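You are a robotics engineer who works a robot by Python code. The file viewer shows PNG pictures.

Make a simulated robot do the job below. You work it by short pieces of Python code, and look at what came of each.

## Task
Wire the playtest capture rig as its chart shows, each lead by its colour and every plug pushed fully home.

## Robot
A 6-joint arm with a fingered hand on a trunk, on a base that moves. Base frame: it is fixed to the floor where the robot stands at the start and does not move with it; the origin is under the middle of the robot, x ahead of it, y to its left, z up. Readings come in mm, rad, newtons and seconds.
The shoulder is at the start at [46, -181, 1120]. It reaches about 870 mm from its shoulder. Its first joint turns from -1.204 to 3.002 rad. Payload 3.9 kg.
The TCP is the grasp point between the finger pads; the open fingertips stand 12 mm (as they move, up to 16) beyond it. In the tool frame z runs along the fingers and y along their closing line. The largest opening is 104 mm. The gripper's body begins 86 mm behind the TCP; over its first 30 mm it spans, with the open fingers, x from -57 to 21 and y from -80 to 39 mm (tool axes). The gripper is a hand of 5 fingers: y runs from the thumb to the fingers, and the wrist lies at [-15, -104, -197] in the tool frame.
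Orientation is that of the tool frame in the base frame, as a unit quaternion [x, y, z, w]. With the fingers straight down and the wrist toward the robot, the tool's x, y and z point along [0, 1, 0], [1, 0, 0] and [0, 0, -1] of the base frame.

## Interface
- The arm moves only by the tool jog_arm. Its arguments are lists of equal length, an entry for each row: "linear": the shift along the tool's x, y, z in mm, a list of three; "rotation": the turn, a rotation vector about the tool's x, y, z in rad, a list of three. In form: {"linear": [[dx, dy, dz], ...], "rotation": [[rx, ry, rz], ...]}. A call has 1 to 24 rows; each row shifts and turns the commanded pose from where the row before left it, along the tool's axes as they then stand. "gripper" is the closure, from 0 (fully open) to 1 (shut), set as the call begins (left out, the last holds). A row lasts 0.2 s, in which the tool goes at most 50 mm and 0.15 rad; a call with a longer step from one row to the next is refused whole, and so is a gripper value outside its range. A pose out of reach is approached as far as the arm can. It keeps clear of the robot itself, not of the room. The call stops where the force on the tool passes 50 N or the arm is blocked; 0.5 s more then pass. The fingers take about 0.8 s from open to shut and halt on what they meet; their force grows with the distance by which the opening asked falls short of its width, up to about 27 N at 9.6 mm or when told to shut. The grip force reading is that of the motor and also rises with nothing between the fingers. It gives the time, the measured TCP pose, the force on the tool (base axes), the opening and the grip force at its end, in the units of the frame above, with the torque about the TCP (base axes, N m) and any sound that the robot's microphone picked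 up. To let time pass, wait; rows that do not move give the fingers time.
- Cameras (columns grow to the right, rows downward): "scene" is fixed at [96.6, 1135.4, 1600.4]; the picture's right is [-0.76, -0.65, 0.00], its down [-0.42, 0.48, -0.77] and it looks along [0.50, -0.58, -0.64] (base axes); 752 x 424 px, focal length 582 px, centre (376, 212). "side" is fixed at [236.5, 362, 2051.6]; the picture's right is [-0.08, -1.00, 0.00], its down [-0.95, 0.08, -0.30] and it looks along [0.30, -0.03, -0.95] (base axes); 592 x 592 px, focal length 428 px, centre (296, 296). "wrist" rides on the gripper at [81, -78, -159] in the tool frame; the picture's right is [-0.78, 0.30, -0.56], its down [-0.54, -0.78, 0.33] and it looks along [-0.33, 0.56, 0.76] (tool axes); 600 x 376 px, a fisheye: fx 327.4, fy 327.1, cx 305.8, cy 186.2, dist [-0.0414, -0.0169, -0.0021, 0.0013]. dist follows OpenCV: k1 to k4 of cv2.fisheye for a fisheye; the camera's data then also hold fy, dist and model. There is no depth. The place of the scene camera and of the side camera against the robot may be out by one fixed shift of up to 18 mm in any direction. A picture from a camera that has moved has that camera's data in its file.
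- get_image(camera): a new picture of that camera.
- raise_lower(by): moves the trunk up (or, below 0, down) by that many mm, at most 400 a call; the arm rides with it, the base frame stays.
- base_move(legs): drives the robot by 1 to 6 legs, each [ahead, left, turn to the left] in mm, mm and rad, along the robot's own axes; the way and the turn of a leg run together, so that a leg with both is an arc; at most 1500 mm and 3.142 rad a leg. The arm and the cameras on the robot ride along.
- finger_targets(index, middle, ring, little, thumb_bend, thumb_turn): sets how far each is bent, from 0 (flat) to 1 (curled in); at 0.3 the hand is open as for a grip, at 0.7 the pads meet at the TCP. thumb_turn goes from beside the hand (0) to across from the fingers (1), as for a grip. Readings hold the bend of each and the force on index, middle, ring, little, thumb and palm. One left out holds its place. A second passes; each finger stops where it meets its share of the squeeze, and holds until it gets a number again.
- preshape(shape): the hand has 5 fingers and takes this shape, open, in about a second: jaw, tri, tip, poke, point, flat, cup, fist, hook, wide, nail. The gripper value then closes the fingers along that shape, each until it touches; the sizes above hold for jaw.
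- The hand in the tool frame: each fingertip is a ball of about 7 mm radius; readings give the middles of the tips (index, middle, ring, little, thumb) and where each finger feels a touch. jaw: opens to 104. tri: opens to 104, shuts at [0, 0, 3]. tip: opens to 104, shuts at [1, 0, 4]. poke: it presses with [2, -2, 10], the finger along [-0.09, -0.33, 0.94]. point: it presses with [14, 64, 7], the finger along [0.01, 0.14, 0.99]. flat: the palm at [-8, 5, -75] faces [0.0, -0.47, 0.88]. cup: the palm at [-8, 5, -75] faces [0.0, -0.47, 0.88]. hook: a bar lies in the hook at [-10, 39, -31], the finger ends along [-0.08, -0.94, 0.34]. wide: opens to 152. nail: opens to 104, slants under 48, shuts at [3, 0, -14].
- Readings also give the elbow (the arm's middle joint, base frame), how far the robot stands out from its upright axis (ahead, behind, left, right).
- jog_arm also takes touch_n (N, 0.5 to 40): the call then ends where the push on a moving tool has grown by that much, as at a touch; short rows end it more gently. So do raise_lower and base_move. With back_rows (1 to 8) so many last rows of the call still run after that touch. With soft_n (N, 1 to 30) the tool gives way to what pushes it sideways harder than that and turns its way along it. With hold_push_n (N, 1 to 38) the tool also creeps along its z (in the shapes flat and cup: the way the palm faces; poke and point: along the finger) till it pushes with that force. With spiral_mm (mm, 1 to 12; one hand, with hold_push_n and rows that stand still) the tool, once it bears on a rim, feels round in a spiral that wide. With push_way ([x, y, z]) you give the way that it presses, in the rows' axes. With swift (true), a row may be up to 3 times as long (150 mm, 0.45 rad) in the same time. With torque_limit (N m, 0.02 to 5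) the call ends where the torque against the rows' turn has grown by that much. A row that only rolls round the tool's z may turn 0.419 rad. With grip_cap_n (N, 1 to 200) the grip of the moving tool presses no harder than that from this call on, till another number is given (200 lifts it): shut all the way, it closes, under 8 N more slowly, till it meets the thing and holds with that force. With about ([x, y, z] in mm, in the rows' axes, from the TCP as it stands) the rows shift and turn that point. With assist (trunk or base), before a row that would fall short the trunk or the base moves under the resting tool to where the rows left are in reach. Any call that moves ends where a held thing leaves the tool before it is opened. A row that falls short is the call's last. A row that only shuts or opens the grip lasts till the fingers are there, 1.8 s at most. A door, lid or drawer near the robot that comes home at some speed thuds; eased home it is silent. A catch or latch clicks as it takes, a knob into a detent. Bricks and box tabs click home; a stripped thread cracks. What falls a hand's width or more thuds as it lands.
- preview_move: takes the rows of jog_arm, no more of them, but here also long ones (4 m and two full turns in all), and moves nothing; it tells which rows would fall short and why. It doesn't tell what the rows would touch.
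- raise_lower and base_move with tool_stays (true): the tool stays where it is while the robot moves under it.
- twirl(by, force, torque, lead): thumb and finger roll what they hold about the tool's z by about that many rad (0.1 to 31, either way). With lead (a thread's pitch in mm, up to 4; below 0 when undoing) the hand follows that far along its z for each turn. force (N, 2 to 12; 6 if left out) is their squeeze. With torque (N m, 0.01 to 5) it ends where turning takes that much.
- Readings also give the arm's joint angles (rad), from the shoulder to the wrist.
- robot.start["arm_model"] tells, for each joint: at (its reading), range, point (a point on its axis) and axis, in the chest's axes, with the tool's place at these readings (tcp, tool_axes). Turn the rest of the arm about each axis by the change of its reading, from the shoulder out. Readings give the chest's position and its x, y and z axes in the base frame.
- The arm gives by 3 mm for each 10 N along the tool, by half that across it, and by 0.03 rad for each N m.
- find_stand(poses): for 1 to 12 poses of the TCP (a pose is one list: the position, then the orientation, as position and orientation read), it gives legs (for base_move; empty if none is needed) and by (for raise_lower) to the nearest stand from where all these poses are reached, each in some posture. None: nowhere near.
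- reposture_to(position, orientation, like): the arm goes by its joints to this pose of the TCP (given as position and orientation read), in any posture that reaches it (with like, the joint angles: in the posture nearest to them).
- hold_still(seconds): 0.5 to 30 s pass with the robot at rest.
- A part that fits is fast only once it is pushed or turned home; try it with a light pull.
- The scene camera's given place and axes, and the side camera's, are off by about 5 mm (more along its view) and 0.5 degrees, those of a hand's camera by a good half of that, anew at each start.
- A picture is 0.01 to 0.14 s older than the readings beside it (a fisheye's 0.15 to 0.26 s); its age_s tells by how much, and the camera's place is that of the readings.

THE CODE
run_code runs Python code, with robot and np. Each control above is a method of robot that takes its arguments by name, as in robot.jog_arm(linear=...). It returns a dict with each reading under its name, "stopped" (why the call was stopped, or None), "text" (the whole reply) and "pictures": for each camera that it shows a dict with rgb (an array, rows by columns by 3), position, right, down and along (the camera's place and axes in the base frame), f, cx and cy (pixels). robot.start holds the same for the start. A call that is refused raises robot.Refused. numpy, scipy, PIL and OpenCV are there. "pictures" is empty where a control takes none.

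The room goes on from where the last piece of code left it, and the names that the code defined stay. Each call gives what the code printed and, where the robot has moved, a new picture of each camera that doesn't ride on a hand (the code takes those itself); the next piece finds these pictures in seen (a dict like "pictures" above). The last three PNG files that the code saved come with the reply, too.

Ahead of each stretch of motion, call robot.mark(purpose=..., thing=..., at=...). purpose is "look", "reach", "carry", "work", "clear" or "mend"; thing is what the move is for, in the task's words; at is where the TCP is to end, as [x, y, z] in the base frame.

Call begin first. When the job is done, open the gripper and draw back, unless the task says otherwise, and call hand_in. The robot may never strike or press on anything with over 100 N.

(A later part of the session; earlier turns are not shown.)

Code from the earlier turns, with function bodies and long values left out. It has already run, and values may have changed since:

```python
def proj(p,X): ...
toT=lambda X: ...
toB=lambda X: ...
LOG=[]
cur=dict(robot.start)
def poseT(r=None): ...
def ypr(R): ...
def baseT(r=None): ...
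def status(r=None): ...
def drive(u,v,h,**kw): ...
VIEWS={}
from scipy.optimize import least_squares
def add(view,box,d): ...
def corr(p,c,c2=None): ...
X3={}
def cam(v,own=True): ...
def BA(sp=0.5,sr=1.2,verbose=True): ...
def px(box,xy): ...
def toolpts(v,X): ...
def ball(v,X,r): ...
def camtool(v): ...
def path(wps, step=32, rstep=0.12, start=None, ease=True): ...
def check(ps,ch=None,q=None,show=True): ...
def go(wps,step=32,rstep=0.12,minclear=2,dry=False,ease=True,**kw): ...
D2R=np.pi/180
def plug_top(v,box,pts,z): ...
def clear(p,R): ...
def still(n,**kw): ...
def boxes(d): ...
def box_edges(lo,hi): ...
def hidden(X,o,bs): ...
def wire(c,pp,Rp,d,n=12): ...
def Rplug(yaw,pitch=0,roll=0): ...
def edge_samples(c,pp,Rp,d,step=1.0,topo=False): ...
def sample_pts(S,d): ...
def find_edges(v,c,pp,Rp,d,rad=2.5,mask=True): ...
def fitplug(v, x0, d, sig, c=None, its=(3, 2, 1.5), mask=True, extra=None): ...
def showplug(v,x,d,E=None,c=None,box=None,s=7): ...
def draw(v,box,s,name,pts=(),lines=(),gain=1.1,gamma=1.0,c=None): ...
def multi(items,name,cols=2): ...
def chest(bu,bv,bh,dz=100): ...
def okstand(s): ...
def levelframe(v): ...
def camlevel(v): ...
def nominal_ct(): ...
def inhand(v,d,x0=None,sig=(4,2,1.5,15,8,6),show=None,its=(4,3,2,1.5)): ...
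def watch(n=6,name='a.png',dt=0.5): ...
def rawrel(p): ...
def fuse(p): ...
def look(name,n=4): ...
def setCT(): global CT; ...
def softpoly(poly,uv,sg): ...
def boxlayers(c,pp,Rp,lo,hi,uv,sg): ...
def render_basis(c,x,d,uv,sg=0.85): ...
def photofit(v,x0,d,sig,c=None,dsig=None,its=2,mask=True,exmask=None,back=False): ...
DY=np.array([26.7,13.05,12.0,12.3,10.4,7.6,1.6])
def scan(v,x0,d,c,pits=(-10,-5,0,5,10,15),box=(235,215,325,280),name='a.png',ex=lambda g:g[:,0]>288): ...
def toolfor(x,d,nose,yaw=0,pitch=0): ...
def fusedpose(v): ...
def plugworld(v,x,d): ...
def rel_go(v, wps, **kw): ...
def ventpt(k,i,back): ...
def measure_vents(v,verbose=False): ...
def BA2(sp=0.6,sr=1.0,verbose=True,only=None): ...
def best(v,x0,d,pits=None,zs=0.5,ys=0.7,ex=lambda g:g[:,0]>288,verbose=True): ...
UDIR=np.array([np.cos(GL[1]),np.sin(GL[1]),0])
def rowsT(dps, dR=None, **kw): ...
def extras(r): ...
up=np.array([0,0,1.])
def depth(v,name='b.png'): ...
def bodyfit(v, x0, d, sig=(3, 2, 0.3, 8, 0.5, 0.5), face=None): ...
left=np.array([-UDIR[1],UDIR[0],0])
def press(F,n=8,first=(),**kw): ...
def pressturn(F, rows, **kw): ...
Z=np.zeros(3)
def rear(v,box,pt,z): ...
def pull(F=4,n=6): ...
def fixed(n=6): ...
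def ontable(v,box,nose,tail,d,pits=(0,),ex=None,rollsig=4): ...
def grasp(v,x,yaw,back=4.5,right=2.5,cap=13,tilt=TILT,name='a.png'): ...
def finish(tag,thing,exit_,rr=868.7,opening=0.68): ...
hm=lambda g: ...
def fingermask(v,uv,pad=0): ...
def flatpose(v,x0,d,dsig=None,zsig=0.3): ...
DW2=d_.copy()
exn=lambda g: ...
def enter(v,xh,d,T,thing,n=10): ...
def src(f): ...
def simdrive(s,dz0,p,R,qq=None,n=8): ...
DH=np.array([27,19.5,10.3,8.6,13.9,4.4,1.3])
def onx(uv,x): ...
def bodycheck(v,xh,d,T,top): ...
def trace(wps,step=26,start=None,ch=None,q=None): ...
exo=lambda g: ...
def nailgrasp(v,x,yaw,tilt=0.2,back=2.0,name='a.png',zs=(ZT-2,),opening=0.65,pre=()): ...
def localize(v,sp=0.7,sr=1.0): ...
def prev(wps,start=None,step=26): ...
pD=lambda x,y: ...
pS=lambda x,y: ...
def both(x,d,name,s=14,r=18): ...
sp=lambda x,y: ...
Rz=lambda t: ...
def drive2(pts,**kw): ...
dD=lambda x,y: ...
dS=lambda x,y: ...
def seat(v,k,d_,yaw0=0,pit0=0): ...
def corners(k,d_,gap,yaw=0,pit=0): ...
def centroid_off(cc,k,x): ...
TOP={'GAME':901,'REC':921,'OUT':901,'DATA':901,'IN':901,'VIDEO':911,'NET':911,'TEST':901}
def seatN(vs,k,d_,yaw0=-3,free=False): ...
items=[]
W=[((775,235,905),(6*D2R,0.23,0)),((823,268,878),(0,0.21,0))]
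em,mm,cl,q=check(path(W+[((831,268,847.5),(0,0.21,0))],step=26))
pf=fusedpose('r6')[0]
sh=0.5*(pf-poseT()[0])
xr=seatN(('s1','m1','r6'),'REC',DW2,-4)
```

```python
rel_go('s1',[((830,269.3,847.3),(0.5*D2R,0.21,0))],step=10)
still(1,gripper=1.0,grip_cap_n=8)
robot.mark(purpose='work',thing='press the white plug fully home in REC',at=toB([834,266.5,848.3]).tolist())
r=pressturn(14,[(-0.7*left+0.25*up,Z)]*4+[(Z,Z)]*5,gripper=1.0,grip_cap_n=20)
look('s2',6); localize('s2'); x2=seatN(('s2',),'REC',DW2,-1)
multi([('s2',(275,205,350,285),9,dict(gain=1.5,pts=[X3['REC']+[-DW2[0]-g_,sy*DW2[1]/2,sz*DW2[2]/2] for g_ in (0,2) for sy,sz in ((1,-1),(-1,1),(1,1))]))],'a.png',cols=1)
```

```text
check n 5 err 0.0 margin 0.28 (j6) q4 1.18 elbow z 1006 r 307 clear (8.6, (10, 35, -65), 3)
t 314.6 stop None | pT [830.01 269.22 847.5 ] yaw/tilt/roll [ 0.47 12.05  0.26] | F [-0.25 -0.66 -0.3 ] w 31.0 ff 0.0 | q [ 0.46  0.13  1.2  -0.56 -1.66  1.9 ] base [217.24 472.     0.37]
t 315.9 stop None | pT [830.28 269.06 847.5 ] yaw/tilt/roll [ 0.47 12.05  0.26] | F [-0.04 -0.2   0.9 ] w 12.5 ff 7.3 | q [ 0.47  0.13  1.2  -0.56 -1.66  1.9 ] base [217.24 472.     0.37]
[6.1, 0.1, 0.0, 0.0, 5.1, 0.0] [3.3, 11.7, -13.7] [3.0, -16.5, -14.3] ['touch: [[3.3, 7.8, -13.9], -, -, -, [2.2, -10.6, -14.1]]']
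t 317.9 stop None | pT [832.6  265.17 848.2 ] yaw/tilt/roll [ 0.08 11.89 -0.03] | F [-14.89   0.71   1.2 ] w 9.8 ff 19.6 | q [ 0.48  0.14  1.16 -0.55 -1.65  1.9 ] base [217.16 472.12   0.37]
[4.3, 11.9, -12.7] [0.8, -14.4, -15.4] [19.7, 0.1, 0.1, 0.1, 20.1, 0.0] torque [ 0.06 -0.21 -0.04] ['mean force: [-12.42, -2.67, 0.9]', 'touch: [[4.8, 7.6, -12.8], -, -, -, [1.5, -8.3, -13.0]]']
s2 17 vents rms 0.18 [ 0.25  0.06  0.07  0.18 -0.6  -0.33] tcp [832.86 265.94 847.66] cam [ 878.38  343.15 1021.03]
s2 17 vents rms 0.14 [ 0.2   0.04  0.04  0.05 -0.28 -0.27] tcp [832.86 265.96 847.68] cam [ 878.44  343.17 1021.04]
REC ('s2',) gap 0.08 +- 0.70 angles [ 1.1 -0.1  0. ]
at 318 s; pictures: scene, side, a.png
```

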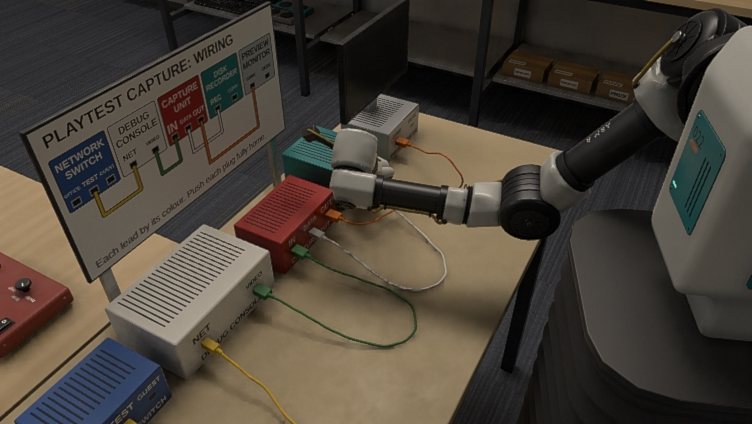

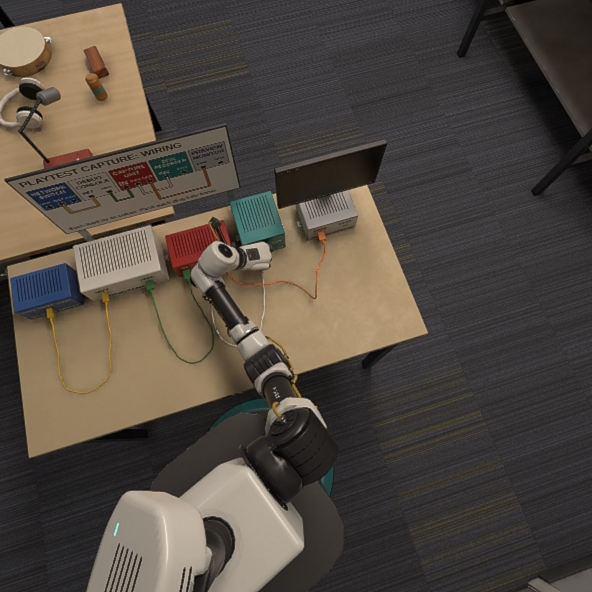

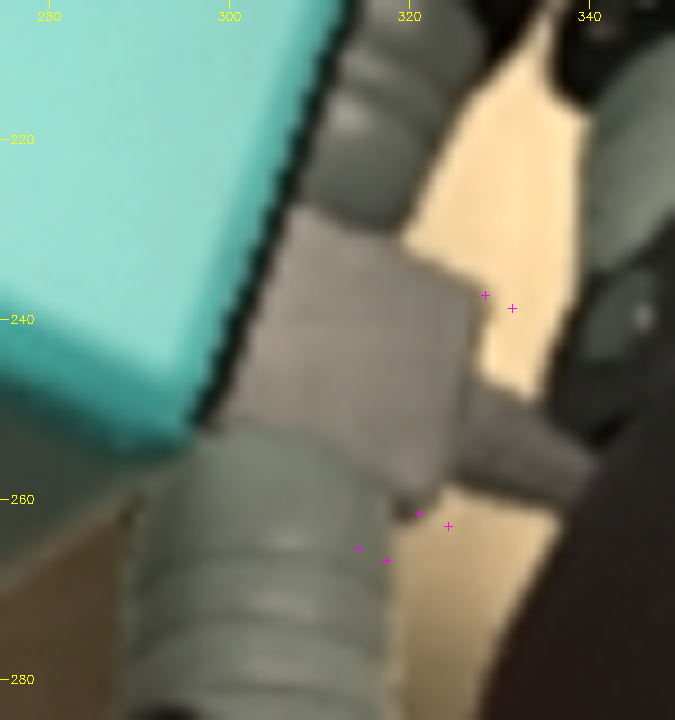

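```python
robot.mark(purpose='clear',thing='white plug in REC',at=toB([812,421,876]).tolist())
rowsT([-0.8*UDIR]*2,gripper=0.72); look('s3',6); localize('s3'); x3=seatN(('s3',),'REC',DW2,0)
p,R=poseT()
W=[(p+[-6,0,26],tuple(ypr(R))),((814,340,884),(0,0.2,0)),((811,421,876),(0,0.2,0))]
em,mm,cl,q=check(path(W+[((813,421,846),(0,0.2,0))],step=26)); assert prev(W+[((813,421,846),(0,0.2,0))]) and em<1
robot.mark(purpose='mend',thing='white plug in DATA, to press it fully home',at=toB([813,422,846.5]).tolist())
go(W,step=26)
look('s4',8); localize('s4')
xd_=seatN(('s4','m1','m2','p1'),'DATA',DW2,-5); xq=seatN(('s4',),'OUT',DH,2); xq=seatN(('s4',),'REC',DW2,0); xq=seatN(('s4',),'IN',DH,0); print(xd_[:6])
multi([('s4',(0,0,600,376),2,{})],'a.png',cols=1)
multi([showplug('s4',xd_[:6],DW2,c=cam('s4'),s=8,box=(215,195,335,305))],'b.png',cols=1)
```

```text
t 319.5 stop None | pT [835.83 265.9  847.7 ] yaw/tilt/roll [ 0.08 11.77 -0.02] | F [ 0.44  0.62 -0.4 ] w 29.8 ff 0.1 | q [ 0.49  0.14  1.16 -0.55 -1.65  1.9 ] base [217.24 472.     0.37]
[1.8, 22.0, -13.8] [1.3, -23.1, -14.8] [0.0, 0.1, 0.0, 0.1, 0.0, 0.1] torque [ 0.02 -0.01  0.01] []
s3 19 vents rms 0.11 [-0.83 -0.22 -0.32 -0.45 -0.61 -0.32] tcp [836.95 266.01 847.77] cam [ 882.9   343.37 1020.96]
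s3 19 vents rms 0.13 [-0.84 -0.2  -0.31 -0.2  -0.52 -0.33] tcp [836.95 265.98 847.77] cam [ 882.9   343.39 1020.94]
REC ('s3',) gap 0.40 +- 1.13 angles [ 1.3 -0.1  0. ]
check n 10 err 0.0 margin 0.23 (j6) q4 0.97 elbow z 1008 r 274 clear (5.7, (8, 48, -32), 3)
every row is in reach
check n 9 err 0.0 margin 0.23 (j6) q4 1.06 elbow z 1008 r 273 clear (5.6, (8, 48, -32), 3)
t 321.8 stop None | pT [811.54 421.11 876.9 ] yaw/tilt/roll [ 0.07 11.76 -0.13] | F [0.56 0.7  0.4 ] w 29.7 ff 0.1 | q [ 0.6  -0.17  1.07 -0.82 -1.76  2.  ] base [217.24 472.     0.37]
s4 33 vents rms 0.20 [ 0.39 -0.89  1.03  0.39  0.17  0.23] tcp [812.33 419.45 876.74] cam [ 858.19  497.05 1049.85]
s4 33 vents rms 0.20 [ 0.44 -0.9   0.98  0.28  0.16  0.19] tcp [812.3  419.47 876.79] cam [ 858.17  497.05 1049.91]
DATA ('s4', 'm1', 'm2', 'p1') gap 1.81 +- 0.17 angles [-5.6  2.7 -3.4]
OUT ('s4',) gap 1.36 +- 0.34 angles [-0.1 -0.5 -1.1]
REC ('s4',) gap 1.11 +- 0.41 angles [ 2.2  1.6 -3.1]
IN ('s4',) gap 1.35 +- 0.36 angles [-1.3  2.4 -2.4]
[835.61 423.27 861.62  -5.58   2.72  -3.43]
at 322 s; pictures: scene, side, a.png, b.png
```

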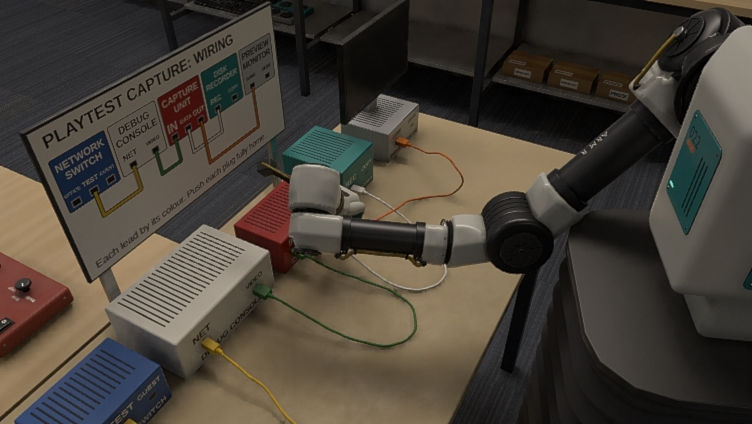

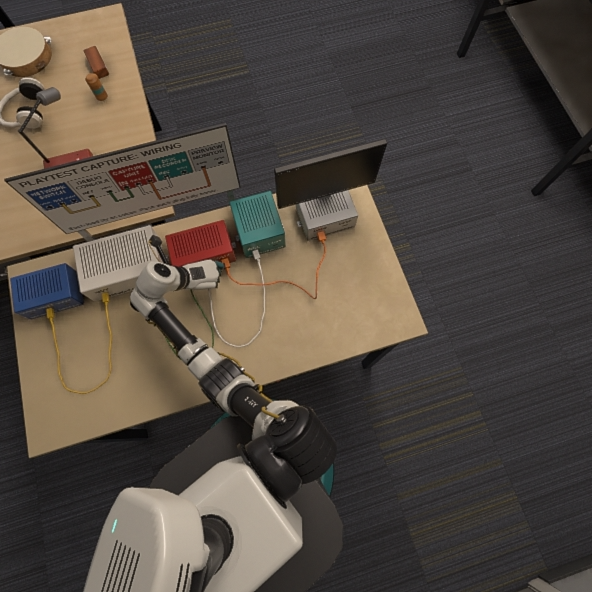

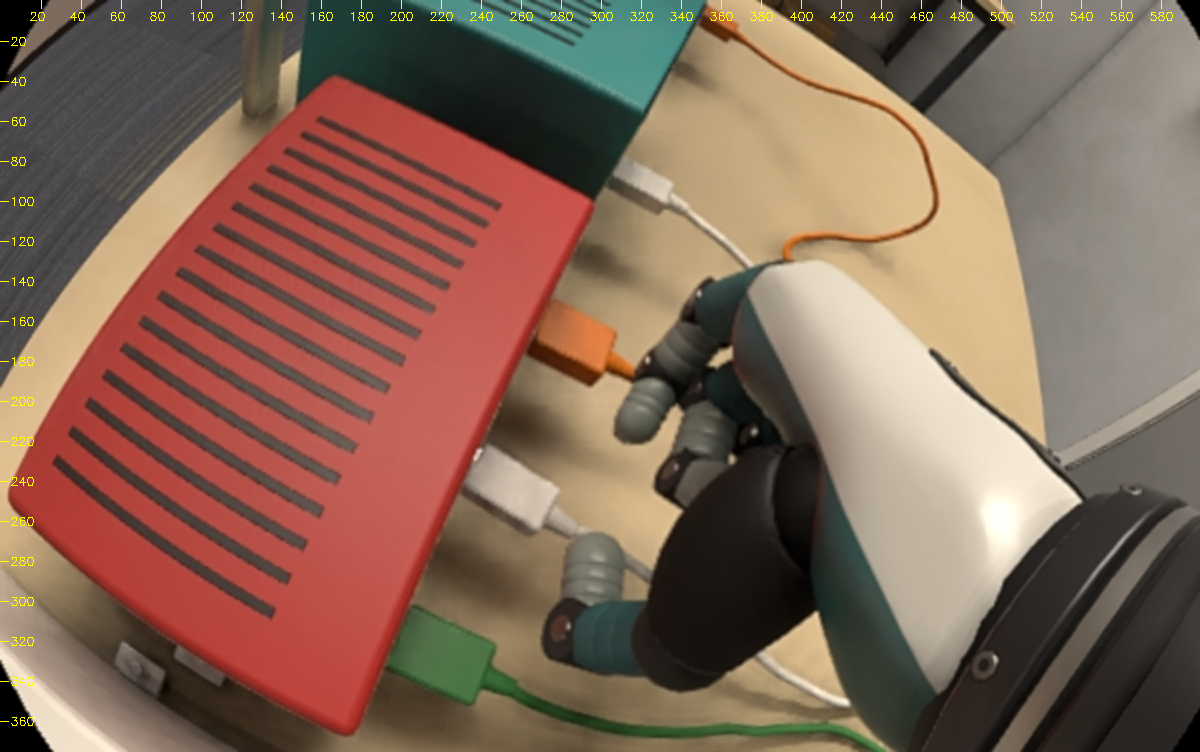

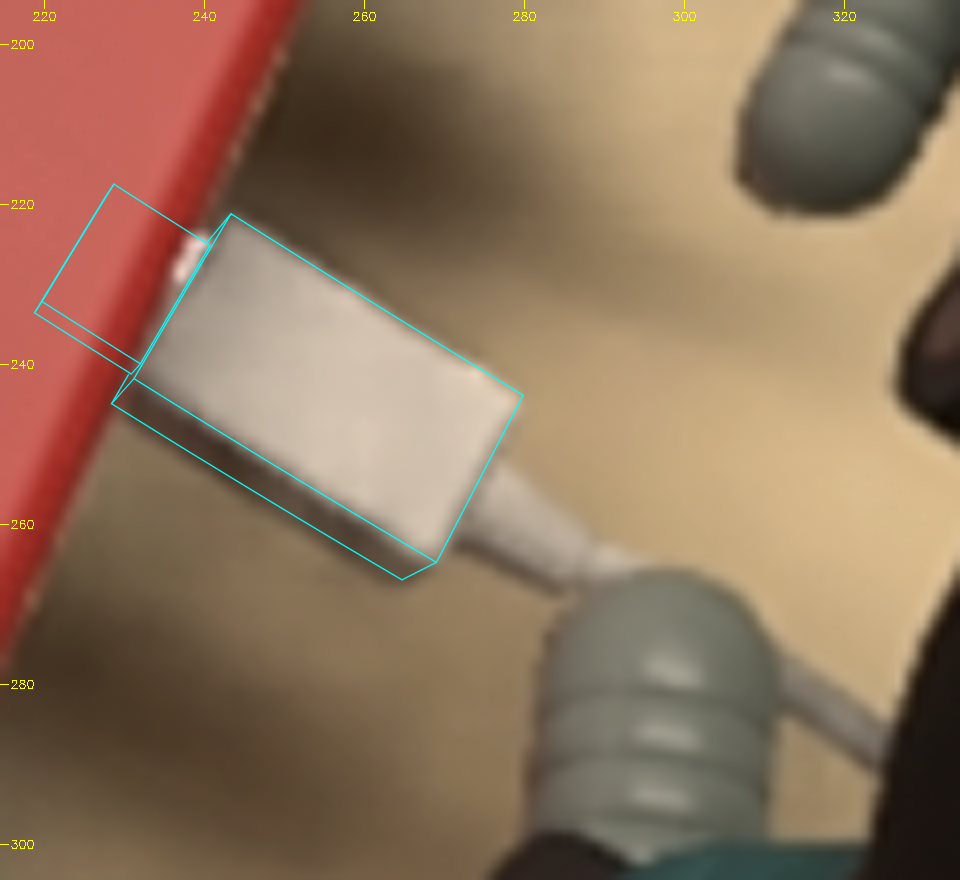

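```python
pf=fusedpose('s4')[0]; sh=0.5*(pf-poseT()[0]); sh[2]=0
rel_go('s4',[(np.array([812.3,423.2,846.8])+sh,(6*D2R,0.2,0))],step=9,gripper=0.84)
look('s5',6); localize('s5')
multi([('s5',(215,150,385,365),5,dict(gain=1.2))],'a.png',cols=1); extras(cur)
```

```text
check n 5 err 0.0 margin 0.24 (j2) q4 1.04 elbow z 1024 r 264 clear (22.9, (8, 48, -32), 2)
t 323.2 stop None | pT [813.12 423.64 846.8 ] yaw/tilt/roll [ 5.79 11.3   0.17] | F [ 0.4 -0.5  1. ] w 16.8 ff 0.0 | q [ 0.56 -0.17  1.04 -0.81 -1.65  1.96] base [217.24 472.     0.37]
s5 32 vents rms 0.26 [ 0.28  0.91 -0.06  0.6  -1.83 -0.98] tcp [812.65 424.54 846.69] cam [ 851.71  505.7  1019.83]
s5 32 vents rms 0.33 [ 0.29  0.92 -0.17  0.4  -1.34 -1.05] tcp [812.55 424.6  846.8 ] cam [ 851.71  505.76 1019.91]
[3.4, 16.1, -13.8] [1.9, -16.9, -14.9] [0.0, 0.0, 0.0, 0.0, 0.0, 0.1] torque [-0.03  0.01  0.02] []
at 323 s; pictures: scene, side, a.png
```

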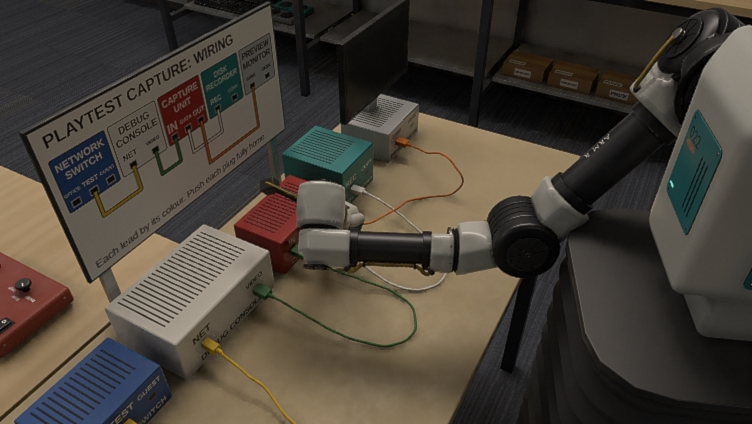

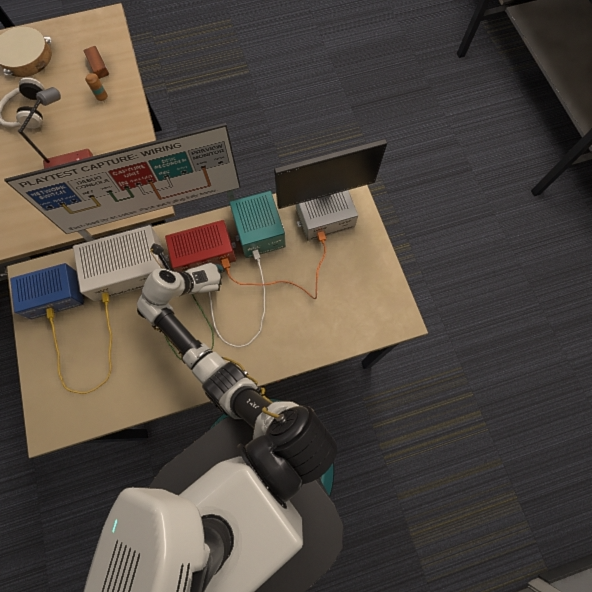

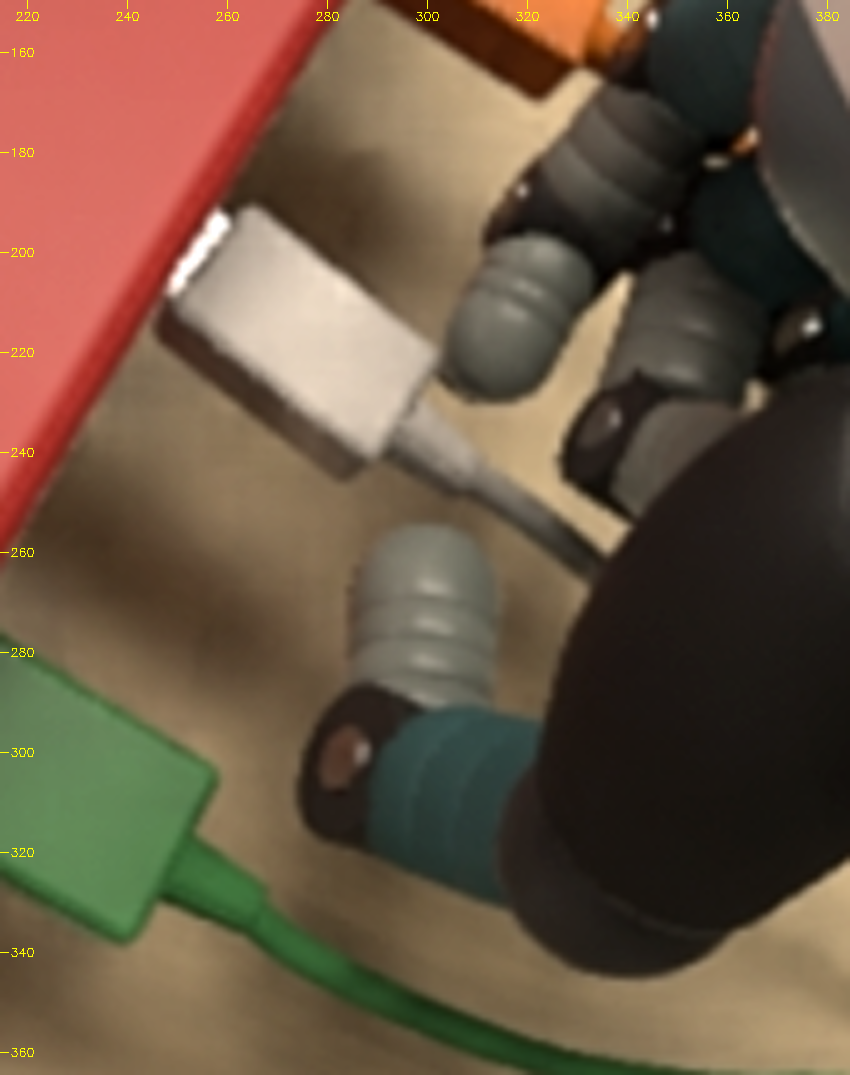

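```python
robot.mark(purpose='work',thing='press the white plug fully home in DATA',at=toB([818,420.5,847.5]).tolist())
still(1,gripper=1.0,grip_cap_n=8)
r=pressturn(13,[(-0.85*left+0.2*up,-0.7*D2R*up)]*4+[(Z,Z)]*5,gripper=1.0,grip_cap_n=16)
look('s6',6); localize('s6'); x2=seatN(('s6',),'DATA',DW2,-1)
multi([('s6',(235,180,350,290),8,dict(gain=1.3,pts=[X3['DATA']+[-DW2[0]-g_,sy*DW2[1]/2,sz*DW2[2]/2] for g_ in (0,2) for sy,sz in ((1,-1),(-1,1),(1,1))]))],'a.png',cols=1)
```

```text
t 324.4 stop None | pT [811.94 423.38 846.2 ] yaw/tilt/roll [ 5.79 11.3   0.17] | F [-2.61 -0.25  0.1 ] w 4.2 ff 3.1 | q [ 0.56 -0.17  1.04 -0.81 -1.65  1.96] base [217.24 472.     0.37]
[3.6, 0.0, 0.0, 0.1, 2.5, 0.1] [3.6, 6.8, -14.0] [2.5, -12.4, -15.4] ['touch: [[7.4, 3.0, -14.5], -, -, -, [2.2, -5.6, -15.1]]']
t 326.5 stop None | pT [815.93 419.64 846.5 ] yaw/tilt/roll [ 3.2  11.33 -0.16] | F [-13.68  -2.63  -0.1 ] w 1.7 ff 16.4 | q [ 0.59 -0.16  0.98 -0.8  -1.66  2.01] base [217.24 472.     0.37]
[3.3, 5.8, -13.8] [0.7, -10.5, -15.7] [16.0, 0.0, 0.1, 0.0, 11.6, 0.0] torque [ 0.03 -0.2  -0.05] ['mean force: [-10.19, -3.65, -0.12]', 'touch: [[5.5, 2.0, -14.5], -, -, -, [0.6, -5.2, -16.6]]']
s6 31 vents rms 0.19 [ 0.89 -0.39 -0.52  0.9  -1.48 -0.94] tcp [815.42 419.71 846.71] cam [ 858.24  499.84 1019.44]
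s6 31 vents rms 0.22 [ 0.83 -0.4  -0.56  0.78 -0.94 -0.92] tcp [815.38 419.73 846.76] cam [ 858.29  499.88 1019.46]
DATA ('s6',) gap 0.86 +- 0.39 angles [-2.9 -4.8 -1.9]
at 327 s; pictures: scene, side, a.png
```

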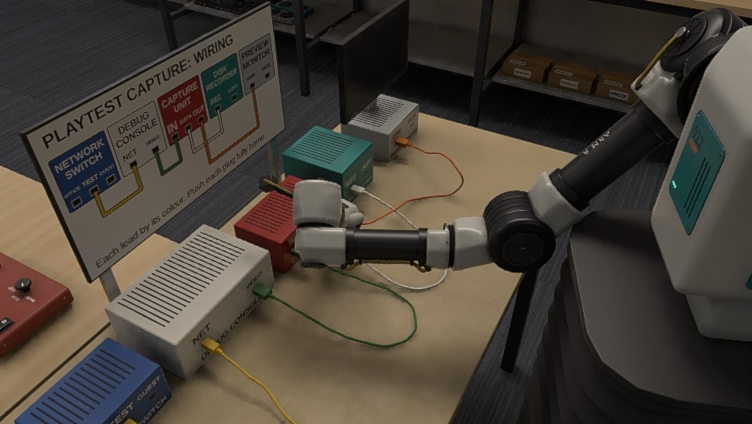

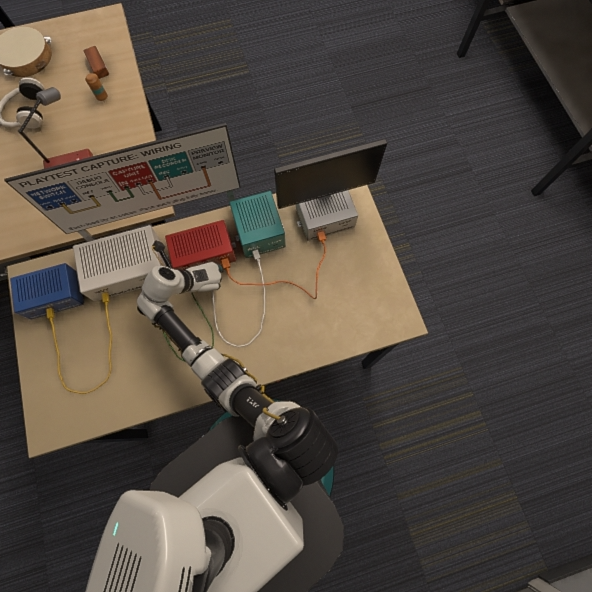

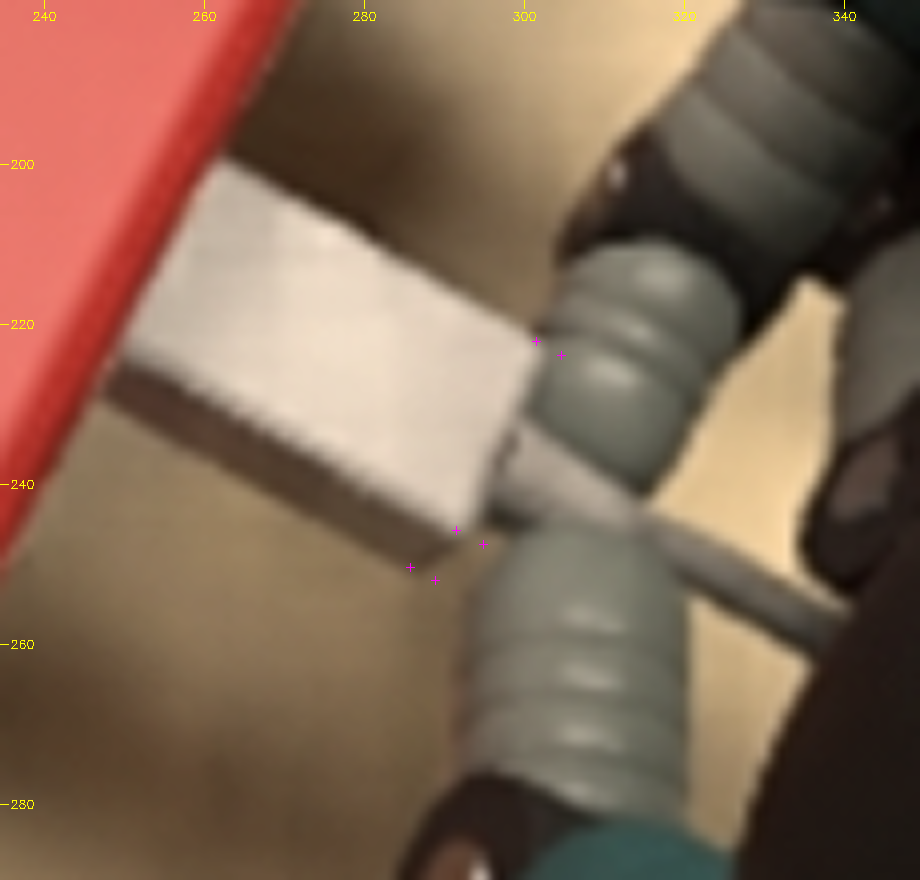

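```python
robot.mark(purpose='clear',thing='white plug in DATA',at=toB([816,421,884]).tolist())
rowsT([-2.0*UDIR]*2,gripper=0.84); p,R=poseT()
go([(p+[-2,0,22],tuple(ypr(R))),((818,421,882),(0,0.21,0))],step=16)
look('s7',6); localize('s7'); seatN(('s7',),'DATA',DW2,-1); seatN(('s7',),'OUT',DH,0); seatN(('s7',),'IN',DH,0); seatN(('s7',),'REC',DW2,0)
robot.mark(purpose='mend',thing='green plug in VIDEO, to press it fully home',at=toB([833,591,848]).tolist())
b=baseT(); r=drive(b[0]-2,b[1]+170,b[2])
look('s8',8); localize('s8'); xv=seatN(('s8',),'VIDEO',DH,-3); seatN(('s8',),'IN',DH,-1); seatN(('s8',),'DATA',DW2,-1); xv=seatN(('s8','q0','p1'),'VIDEO',DH,-3); print(xv[:6])
multi([('s7',(190,140,350,365),4,dict(gain=1.1)),('s8',(190,90,350,315),4,dict(gain=1.1)),showplug('s8',xv[:6],DH,c=cam('s8'),s=7)],'a.png',cols=3)
```

```text
t 327.6 stop None | pT [818.99 419.58 847.  ] yaw/tilt/roll [ 3.2  11.33 -0.16] | F [ 0.49 -0.11  0.4 ] w 19.2 ff 0.1 | q [ 0.59 -0.16  0.99 -0.8  -1.67  2.01] base [217.45 472.06   0.37]
[3.4, 17.7, -14.6] [3.2, -16.3, -15.5] [0.0, 0.1, 0.0, 0.0, 0.0, 0.0] torque [ 0.03 -0.06  0.01] []
check n 4 err 0.0 margin 0.24 (j2) q4 0.99 elbow z 1031 r 274 clear (19.0, (8, 48, -32), 2)
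t 328.9 stop None | pT [816.84 420.98 882.  ] yaw/tilt/roll [-0.01 11.8   0.22] | F [-0.07  0.63 -0.5 ] w 18.5 ff 0.0 | q [ 0.61 -0.17  1.06 -0.81 -1.76  1.99] base [217.14 472.02   0.37]
s7 34 vents rms 0.19 [ 0.74  1.67  0.22  1.5  -1.86 -4.11] tcp [816.1  422.73 880.96] cam [ 861.75  499.44 1054.52]
s7 33 vents rms 0.31 [ 0.85  1.7  -0.02  1.03 -1.42 -3.67] tcp [815.93 422.91 881.19] cam [ 861.68  499.56 1054.75]
DATA ('s7',) gap 0.39 +- 0.36 angles [-1.7 -4.4 -0.9]
OUT ('s7',) gap 1.99 +- 0.35 angles [-0.5 -0.5 -1.3]
IN ('s7',) gap 1.26 +- 0.39 angles [-1.7  2.1 -2.8]
REC ('s7',) gap 1.96 +- 0.43 angles [ 2.1  1.2 -3.4]
t 330.8 stop None | pT [815.02 591.84 882.8 ] yaw/tilt/roll [-0.02 12.02  0.08] | F [-0.99  0.63  0.4 ] w 18.5 ff 0.1 | q [ 0.61 -0.17  1.06 -0.81 -1.76  2.  ] base [211.59 637.97   0.37]
s8 39 vents rms 0.10 [ 0.46 -1.86  2.24 -0.51 -0.22 -0.32] tcp [814.84 589.05 881.48] cam [ 860.26  665.78 1055.09]
s8 38 vents rms 0.10 [ 0.43 -1.82  2.27 -0.47  0.1  -0.36] tcp [814.79 589.05 881.45] cam [ 860.26  665.8  1055.04]
VIDEO ('s8',) gap 1.34 +- 0.35 angles [-4.  -1.2  3.1]
IN ('s8',) gap 0.99 +- 0.35 angles [-3.1  1.4 -0.7]
DATA ('s8',) gap -0.08 +- 0.42 angles [ 1.4  0.4 -1. ]
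VIDEO ('s8', 'q0', 'p1') gap 1.43 +- 0.20 angles [-3.4 -0.6  1.6]
[836.7  592.56 862.47  -3.38  -0.61   1.6 ]
at 331 s; pictures: scene, side
```

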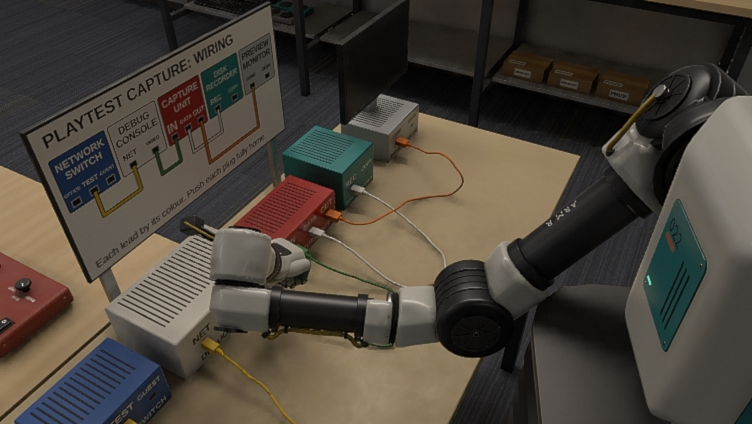

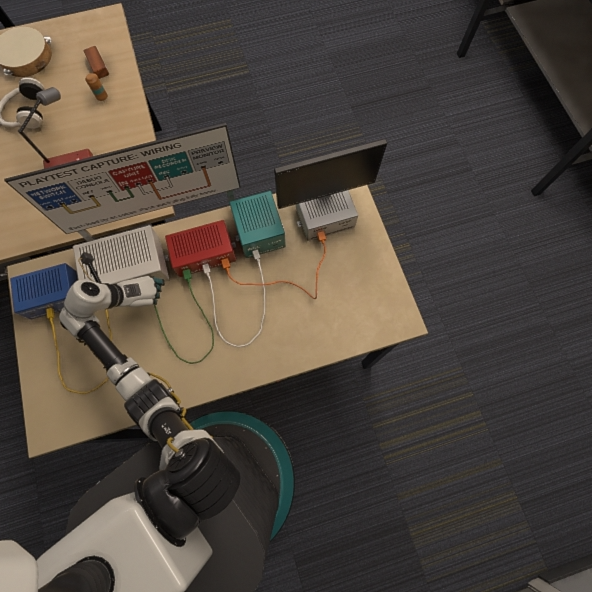

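```python
import inspect
status()
print(fusedpose('s8'))
```

```text
t 330.8 stop None | pT [815.02 591.84 882.8 ] yaw/tilt/roll [-0.02 12.02  0.08] | F [-0.99  0.63  0.4 ] w 18.5 ff 0.1 | q [ 0.61 -0.17  1.06 -0.81 -1.76  2.  ] base [211.59 637.97   0.37]
(array([814.79, 589.05, 881.45]), array([[ 0.98,  0.  ,  0.21],
       [-0.  , -1.  ,  0.  ],
       [ 0.21, -0.  , -0.98]]))
at 331 s; pictures: none, as the robot has not moved
```

```python
from PIL import Image
im=robot.get_image(camera='wrist')
pic=im['pictures']['wrist'] if 'pictures' in im else im
Image.fromarray(pic['rgb']).resize((1200,752),Image.LANCZOS).save('w_now.png')
print(X3['VIDEO'],DH,UDIR,left,up)
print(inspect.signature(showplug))
W=[((832.5,590.7,848.5),(0.5*D2R,0.21,0))]
print(check(path(W,10)))
```

```text
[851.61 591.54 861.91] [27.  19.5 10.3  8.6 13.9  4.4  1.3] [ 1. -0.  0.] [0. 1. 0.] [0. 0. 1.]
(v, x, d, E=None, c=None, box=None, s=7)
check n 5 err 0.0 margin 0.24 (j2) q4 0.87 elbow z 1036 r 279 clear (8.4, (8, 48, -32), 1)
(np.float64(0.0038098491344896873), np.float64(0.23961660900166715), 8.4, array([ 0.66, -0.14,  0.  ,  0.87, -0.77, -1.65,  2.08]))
at 331 s; pictures: w_now.png
```

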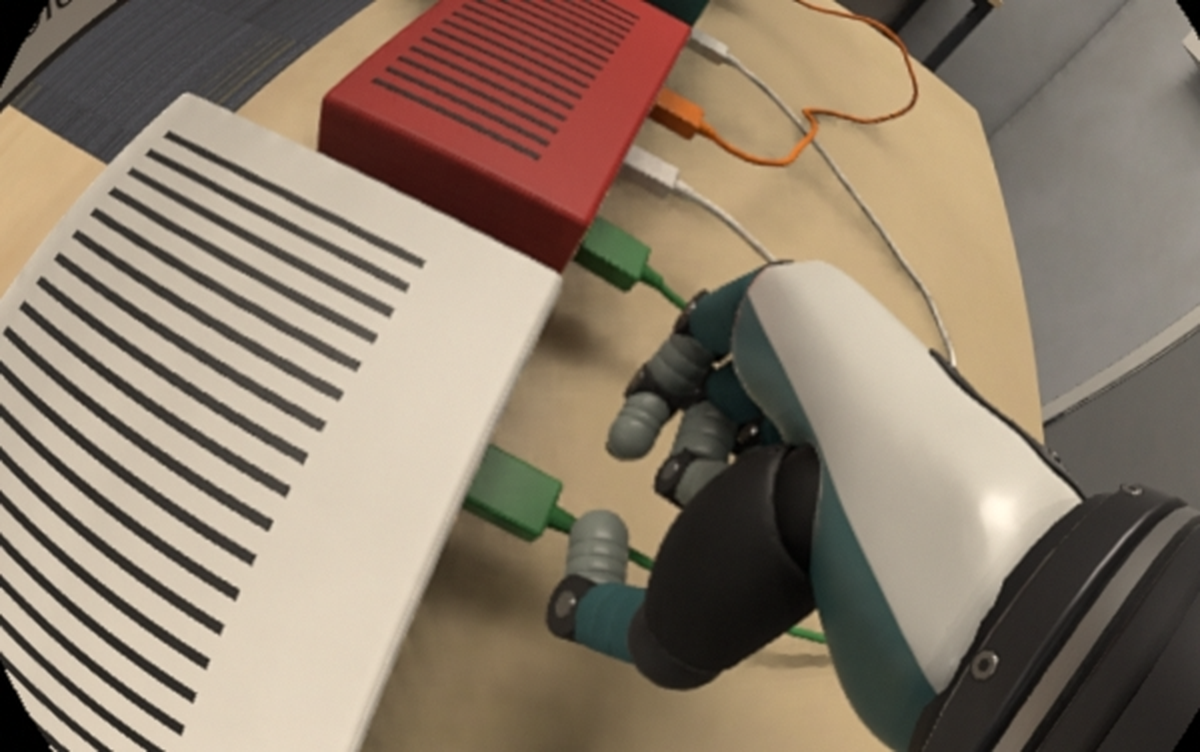

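```python
robot.mark(purpose='mend',thing='green plug in CONSOLE VIDEO (push it fully home)',at=toB(np.array([832.5,591.0,848.5])).tolist())
r=rel_go('s8',[((832.5,590.9,848.5),(0.5*D2R,0.21,0))],step=10,gripper=0.66,touch_n=6)
look('s9'); localize('s9'); p,R=fusedpose('s9'); print(p,np.degrees(ypr(R)))
print(cur['finger forces'],cur['fingertips'])
x=seatN(('s9',),'VIDEO',DH,-2); print(x[:6])
Image.fromarray(VIEWS['s9']['rgb'].astype(np.uint8) if 'rgb' in VIEWS['s9'] else robot.get_image(camera='wrist')['pictures']['wrist']['rgb']).resize((1200,752),Image.LANCZOS).save('w_now.png')
```

```text
check n 5 err 0.0 margin 0.24 (j2) q4 0.86 elbow z 1036 r 279 clear (8.2, (8, 48, -32), 1)
t 332.7 stop None | pT [831.67 591.66 848.6 ] yaw/tilt/roll [ 0.46 11.92  0.16] | F [-0.53 -0.09 -0.5 ] w 36.2 ff 0.0 | q [ 0.67 -0.15  0.87 -0.78 -1.66  2.09] base [211.56 637.88   0.37]
s9 25 vents rms 0.11 [ 2.26 -0.99 -2.65  0.79  0.58 -0.06] tcp [830.59 592.43 852.36] cam [ 875.88  669.59 1025.81]
s9 28 vents rms 0.14 [ 2.34 -0.97 -2.71  0.64  0.54  0.11] tcp [830.52 592.48 852.41] cam [ 875.81  669.61 1025.88]
[830.52 592.48 852.41] [ 0.44 11.87  0.13]
[0.0, 0.1, 0.0, 0.1, 0.0, 0.1] [[1.8, 24.8, -13.8], [-8.5, -3.4, -47.0], [-24.7, -6.9, -56.2], [-35.4, -8.0, -61.7], [2.1, -26.5, -15.3]]
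VIDEO ('s9',) gap 1.16 +- 0.40 angles [-3.7 -0.8  0.9]
[836.98 592.51 862.34  -3.67  -0.82   0.88]
at 333 s; pictures: scene, side, w_now.png
```

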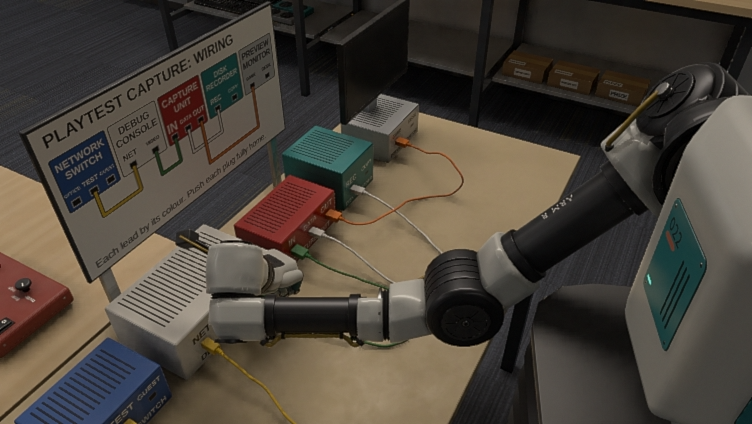

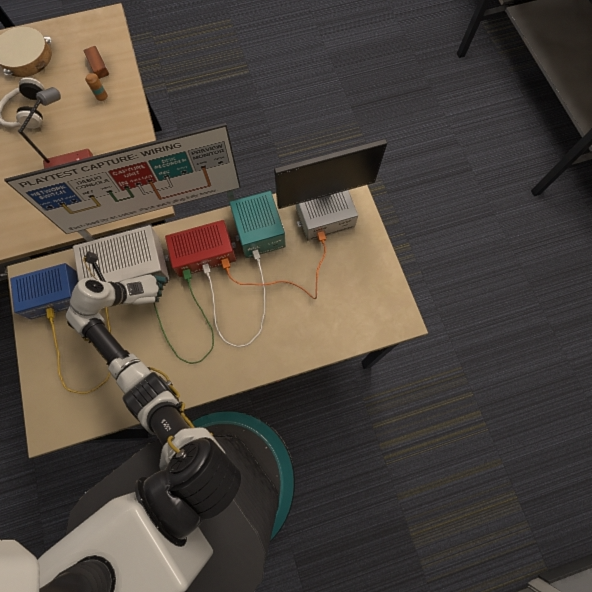

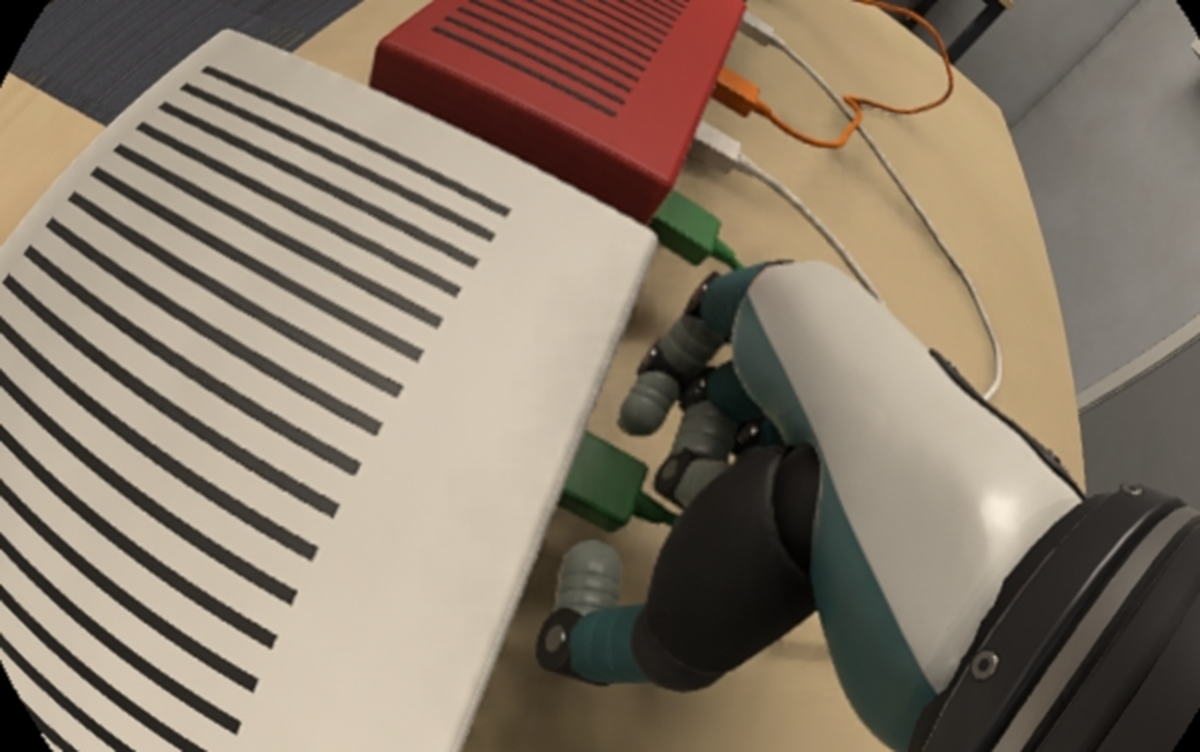

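```python
r=rowsT([np.array([0.9,-0.6,-1.6])]*2)
look('s10'); localize('s10'); p,R=fusedpose('s10'); print(p,np.degrees(ypr(R)))
Image.fromarray(robot.get_image(camera='wrist')['pictures']['wrist']['rgb']).resize((1200,752),Image.LANCZOS).save('w_now.png')
```

```text
t 333.4 stop None | pT [832.43 591.4  844.7 ] yaw/tilt/roll [ 0.45 11.8   0.06] | F [-0.35  0.28  0.  ] w 36.2 ff 0.1 | q [ 0.67 -0.14  0.85 -0.78 -1.64  2.09] base [211.56 637.88   0.37]
[1.8, 24.8, -13.8] [2.1, -26.5, -15.3] [0.0, 0.6, 0.1, 0.1, 0.0, 0.0] torque [-0.02 -0.03  0.  ] ['touch: [-, [-7.3, 9.4, -24.5], -, -, -]']
s10 24 vents rms 0.13 [ 0.51 -0.58 -1.73 -0.04  0.51 -0.48] tcp [833.05 592.15 846.57] cam [ 878.54  669.38 1019.94]
s10 27 vents rms 0.11 [ 0.56 -0.55 -1.72  0.26 -0.02 -0.32] tcp [833.11 592.14 846.55] cam [ 878.48  669.39 1019.94]
[833.11 592.14 846.55] [ 0.49 11.82  0.1 ]
at 333 s; pictures: scene, side, w_now.png
```

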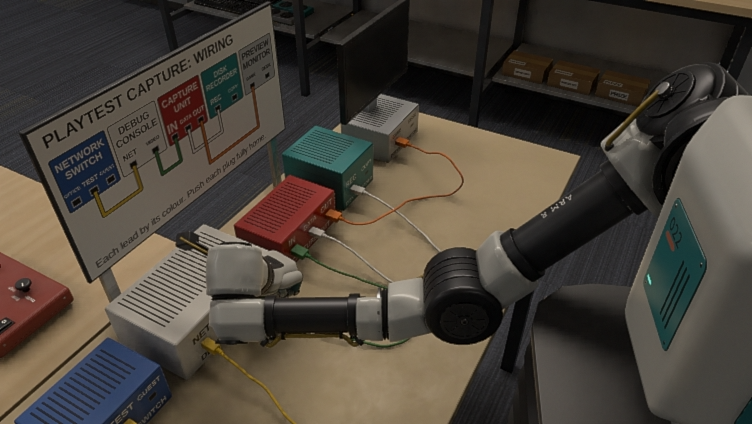

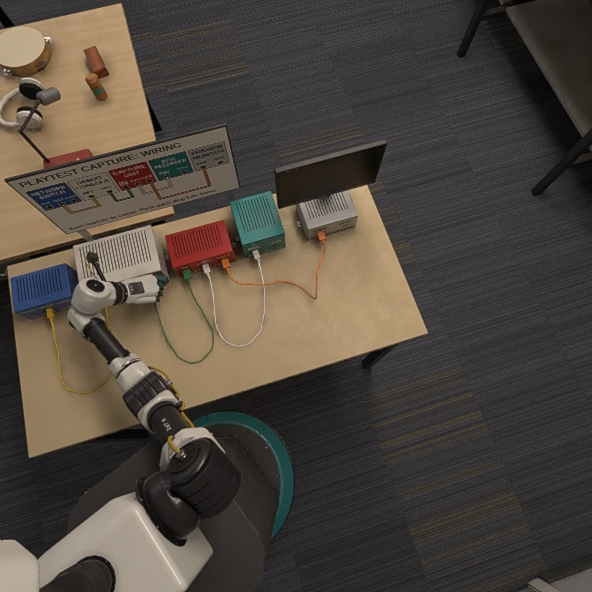

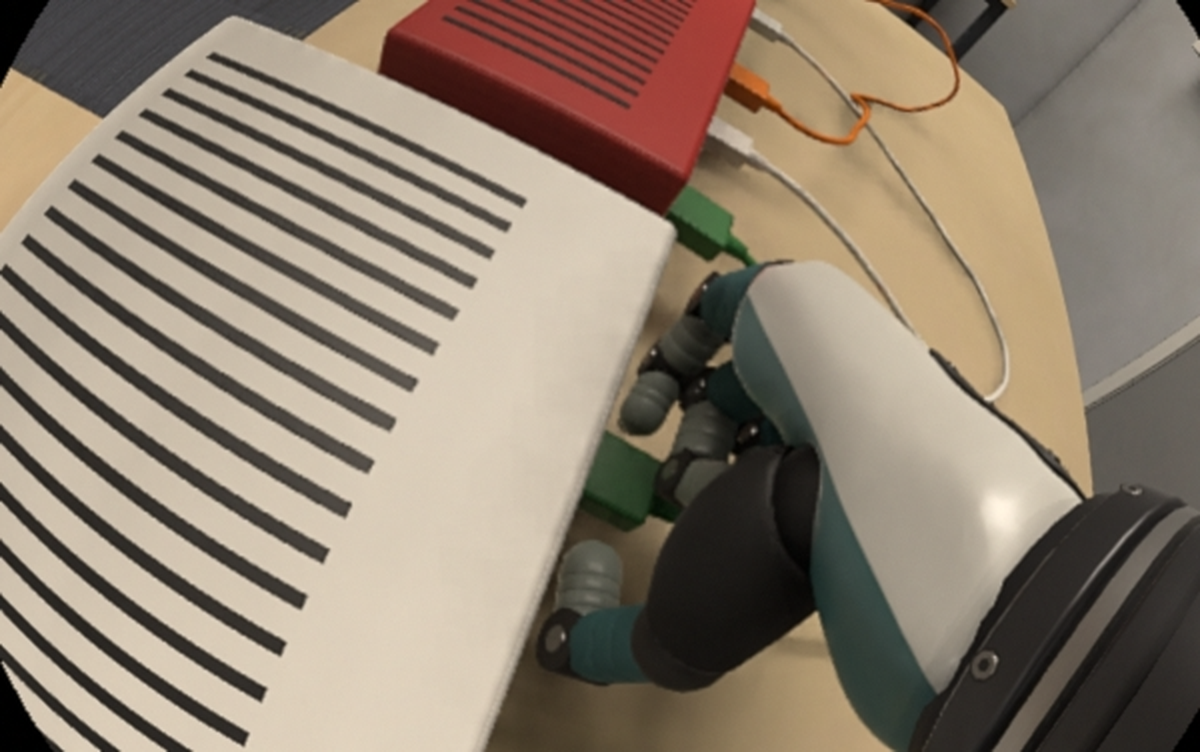

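```python
r=rowsT([np.array([0,-0.8,1.4]),np.zeros(3)],gripper=1.0,grip_cap_n=8)
look('s11'); localize('s11'); p,R=fusedpose('s11'); print(p,np.degrees(ypr(R)))
x=seatN(('s11',),'VIDEO',DH,-2); print(x[:6])
Image.fromarray(robot.get_image(camera='wrist')['pictures']['wrist']['rgb']).resize((1200,752),Image.LANCZOS).save('w_now.png')
```

```text
t 334.3 stop None | pT [834.11 590.62 846.1 ] yaw/tilt/roll [ 0.46 11.92  0.16] | F [-0.5  -1.32  0.8 ] w 19.3 ff 0.0 | q [ 0.67 -0.14  0.86 -0.77 -1.65  2.09] base [211.56 637.88   0.37]
[3.6, 14.6, -13.0] [1.5, -18.3, -15.2] [1.4, 0.0, 0.0, 0.1, 0.7, 0.1] torque [ 0.    0.   -0.02] ['touch: [[3.2, 9.7, -12.9], -, -, -, [1.5, -11.0, -15.1]]']
s11 27 vents rms 0.13 [ 0.28 -0.26 -0.37 -0.02  0.22 -0.5 ] tcp [834.2  590.44 847.03] cam [ 879.43  667.55 1020.52]
s11 27 vents rms 0.13 [ 0.29 -0.25 -0.37  0.06  0.06 -0.38] tcp [834.22 590.44 847.03] cam [ 879.41  667.55 1020.53]
[834.22 590.44 847.03] [ 0.48 11.88  0.14]
VIDEO ('s11',) gap 1.21 +- 0.50 angles [-0.5  1.7 -0.2]
[836.9  591.73 861.36  -0.54   1.7   -0.25]
at 334 s; pictures: scene, side, w_now.png
```

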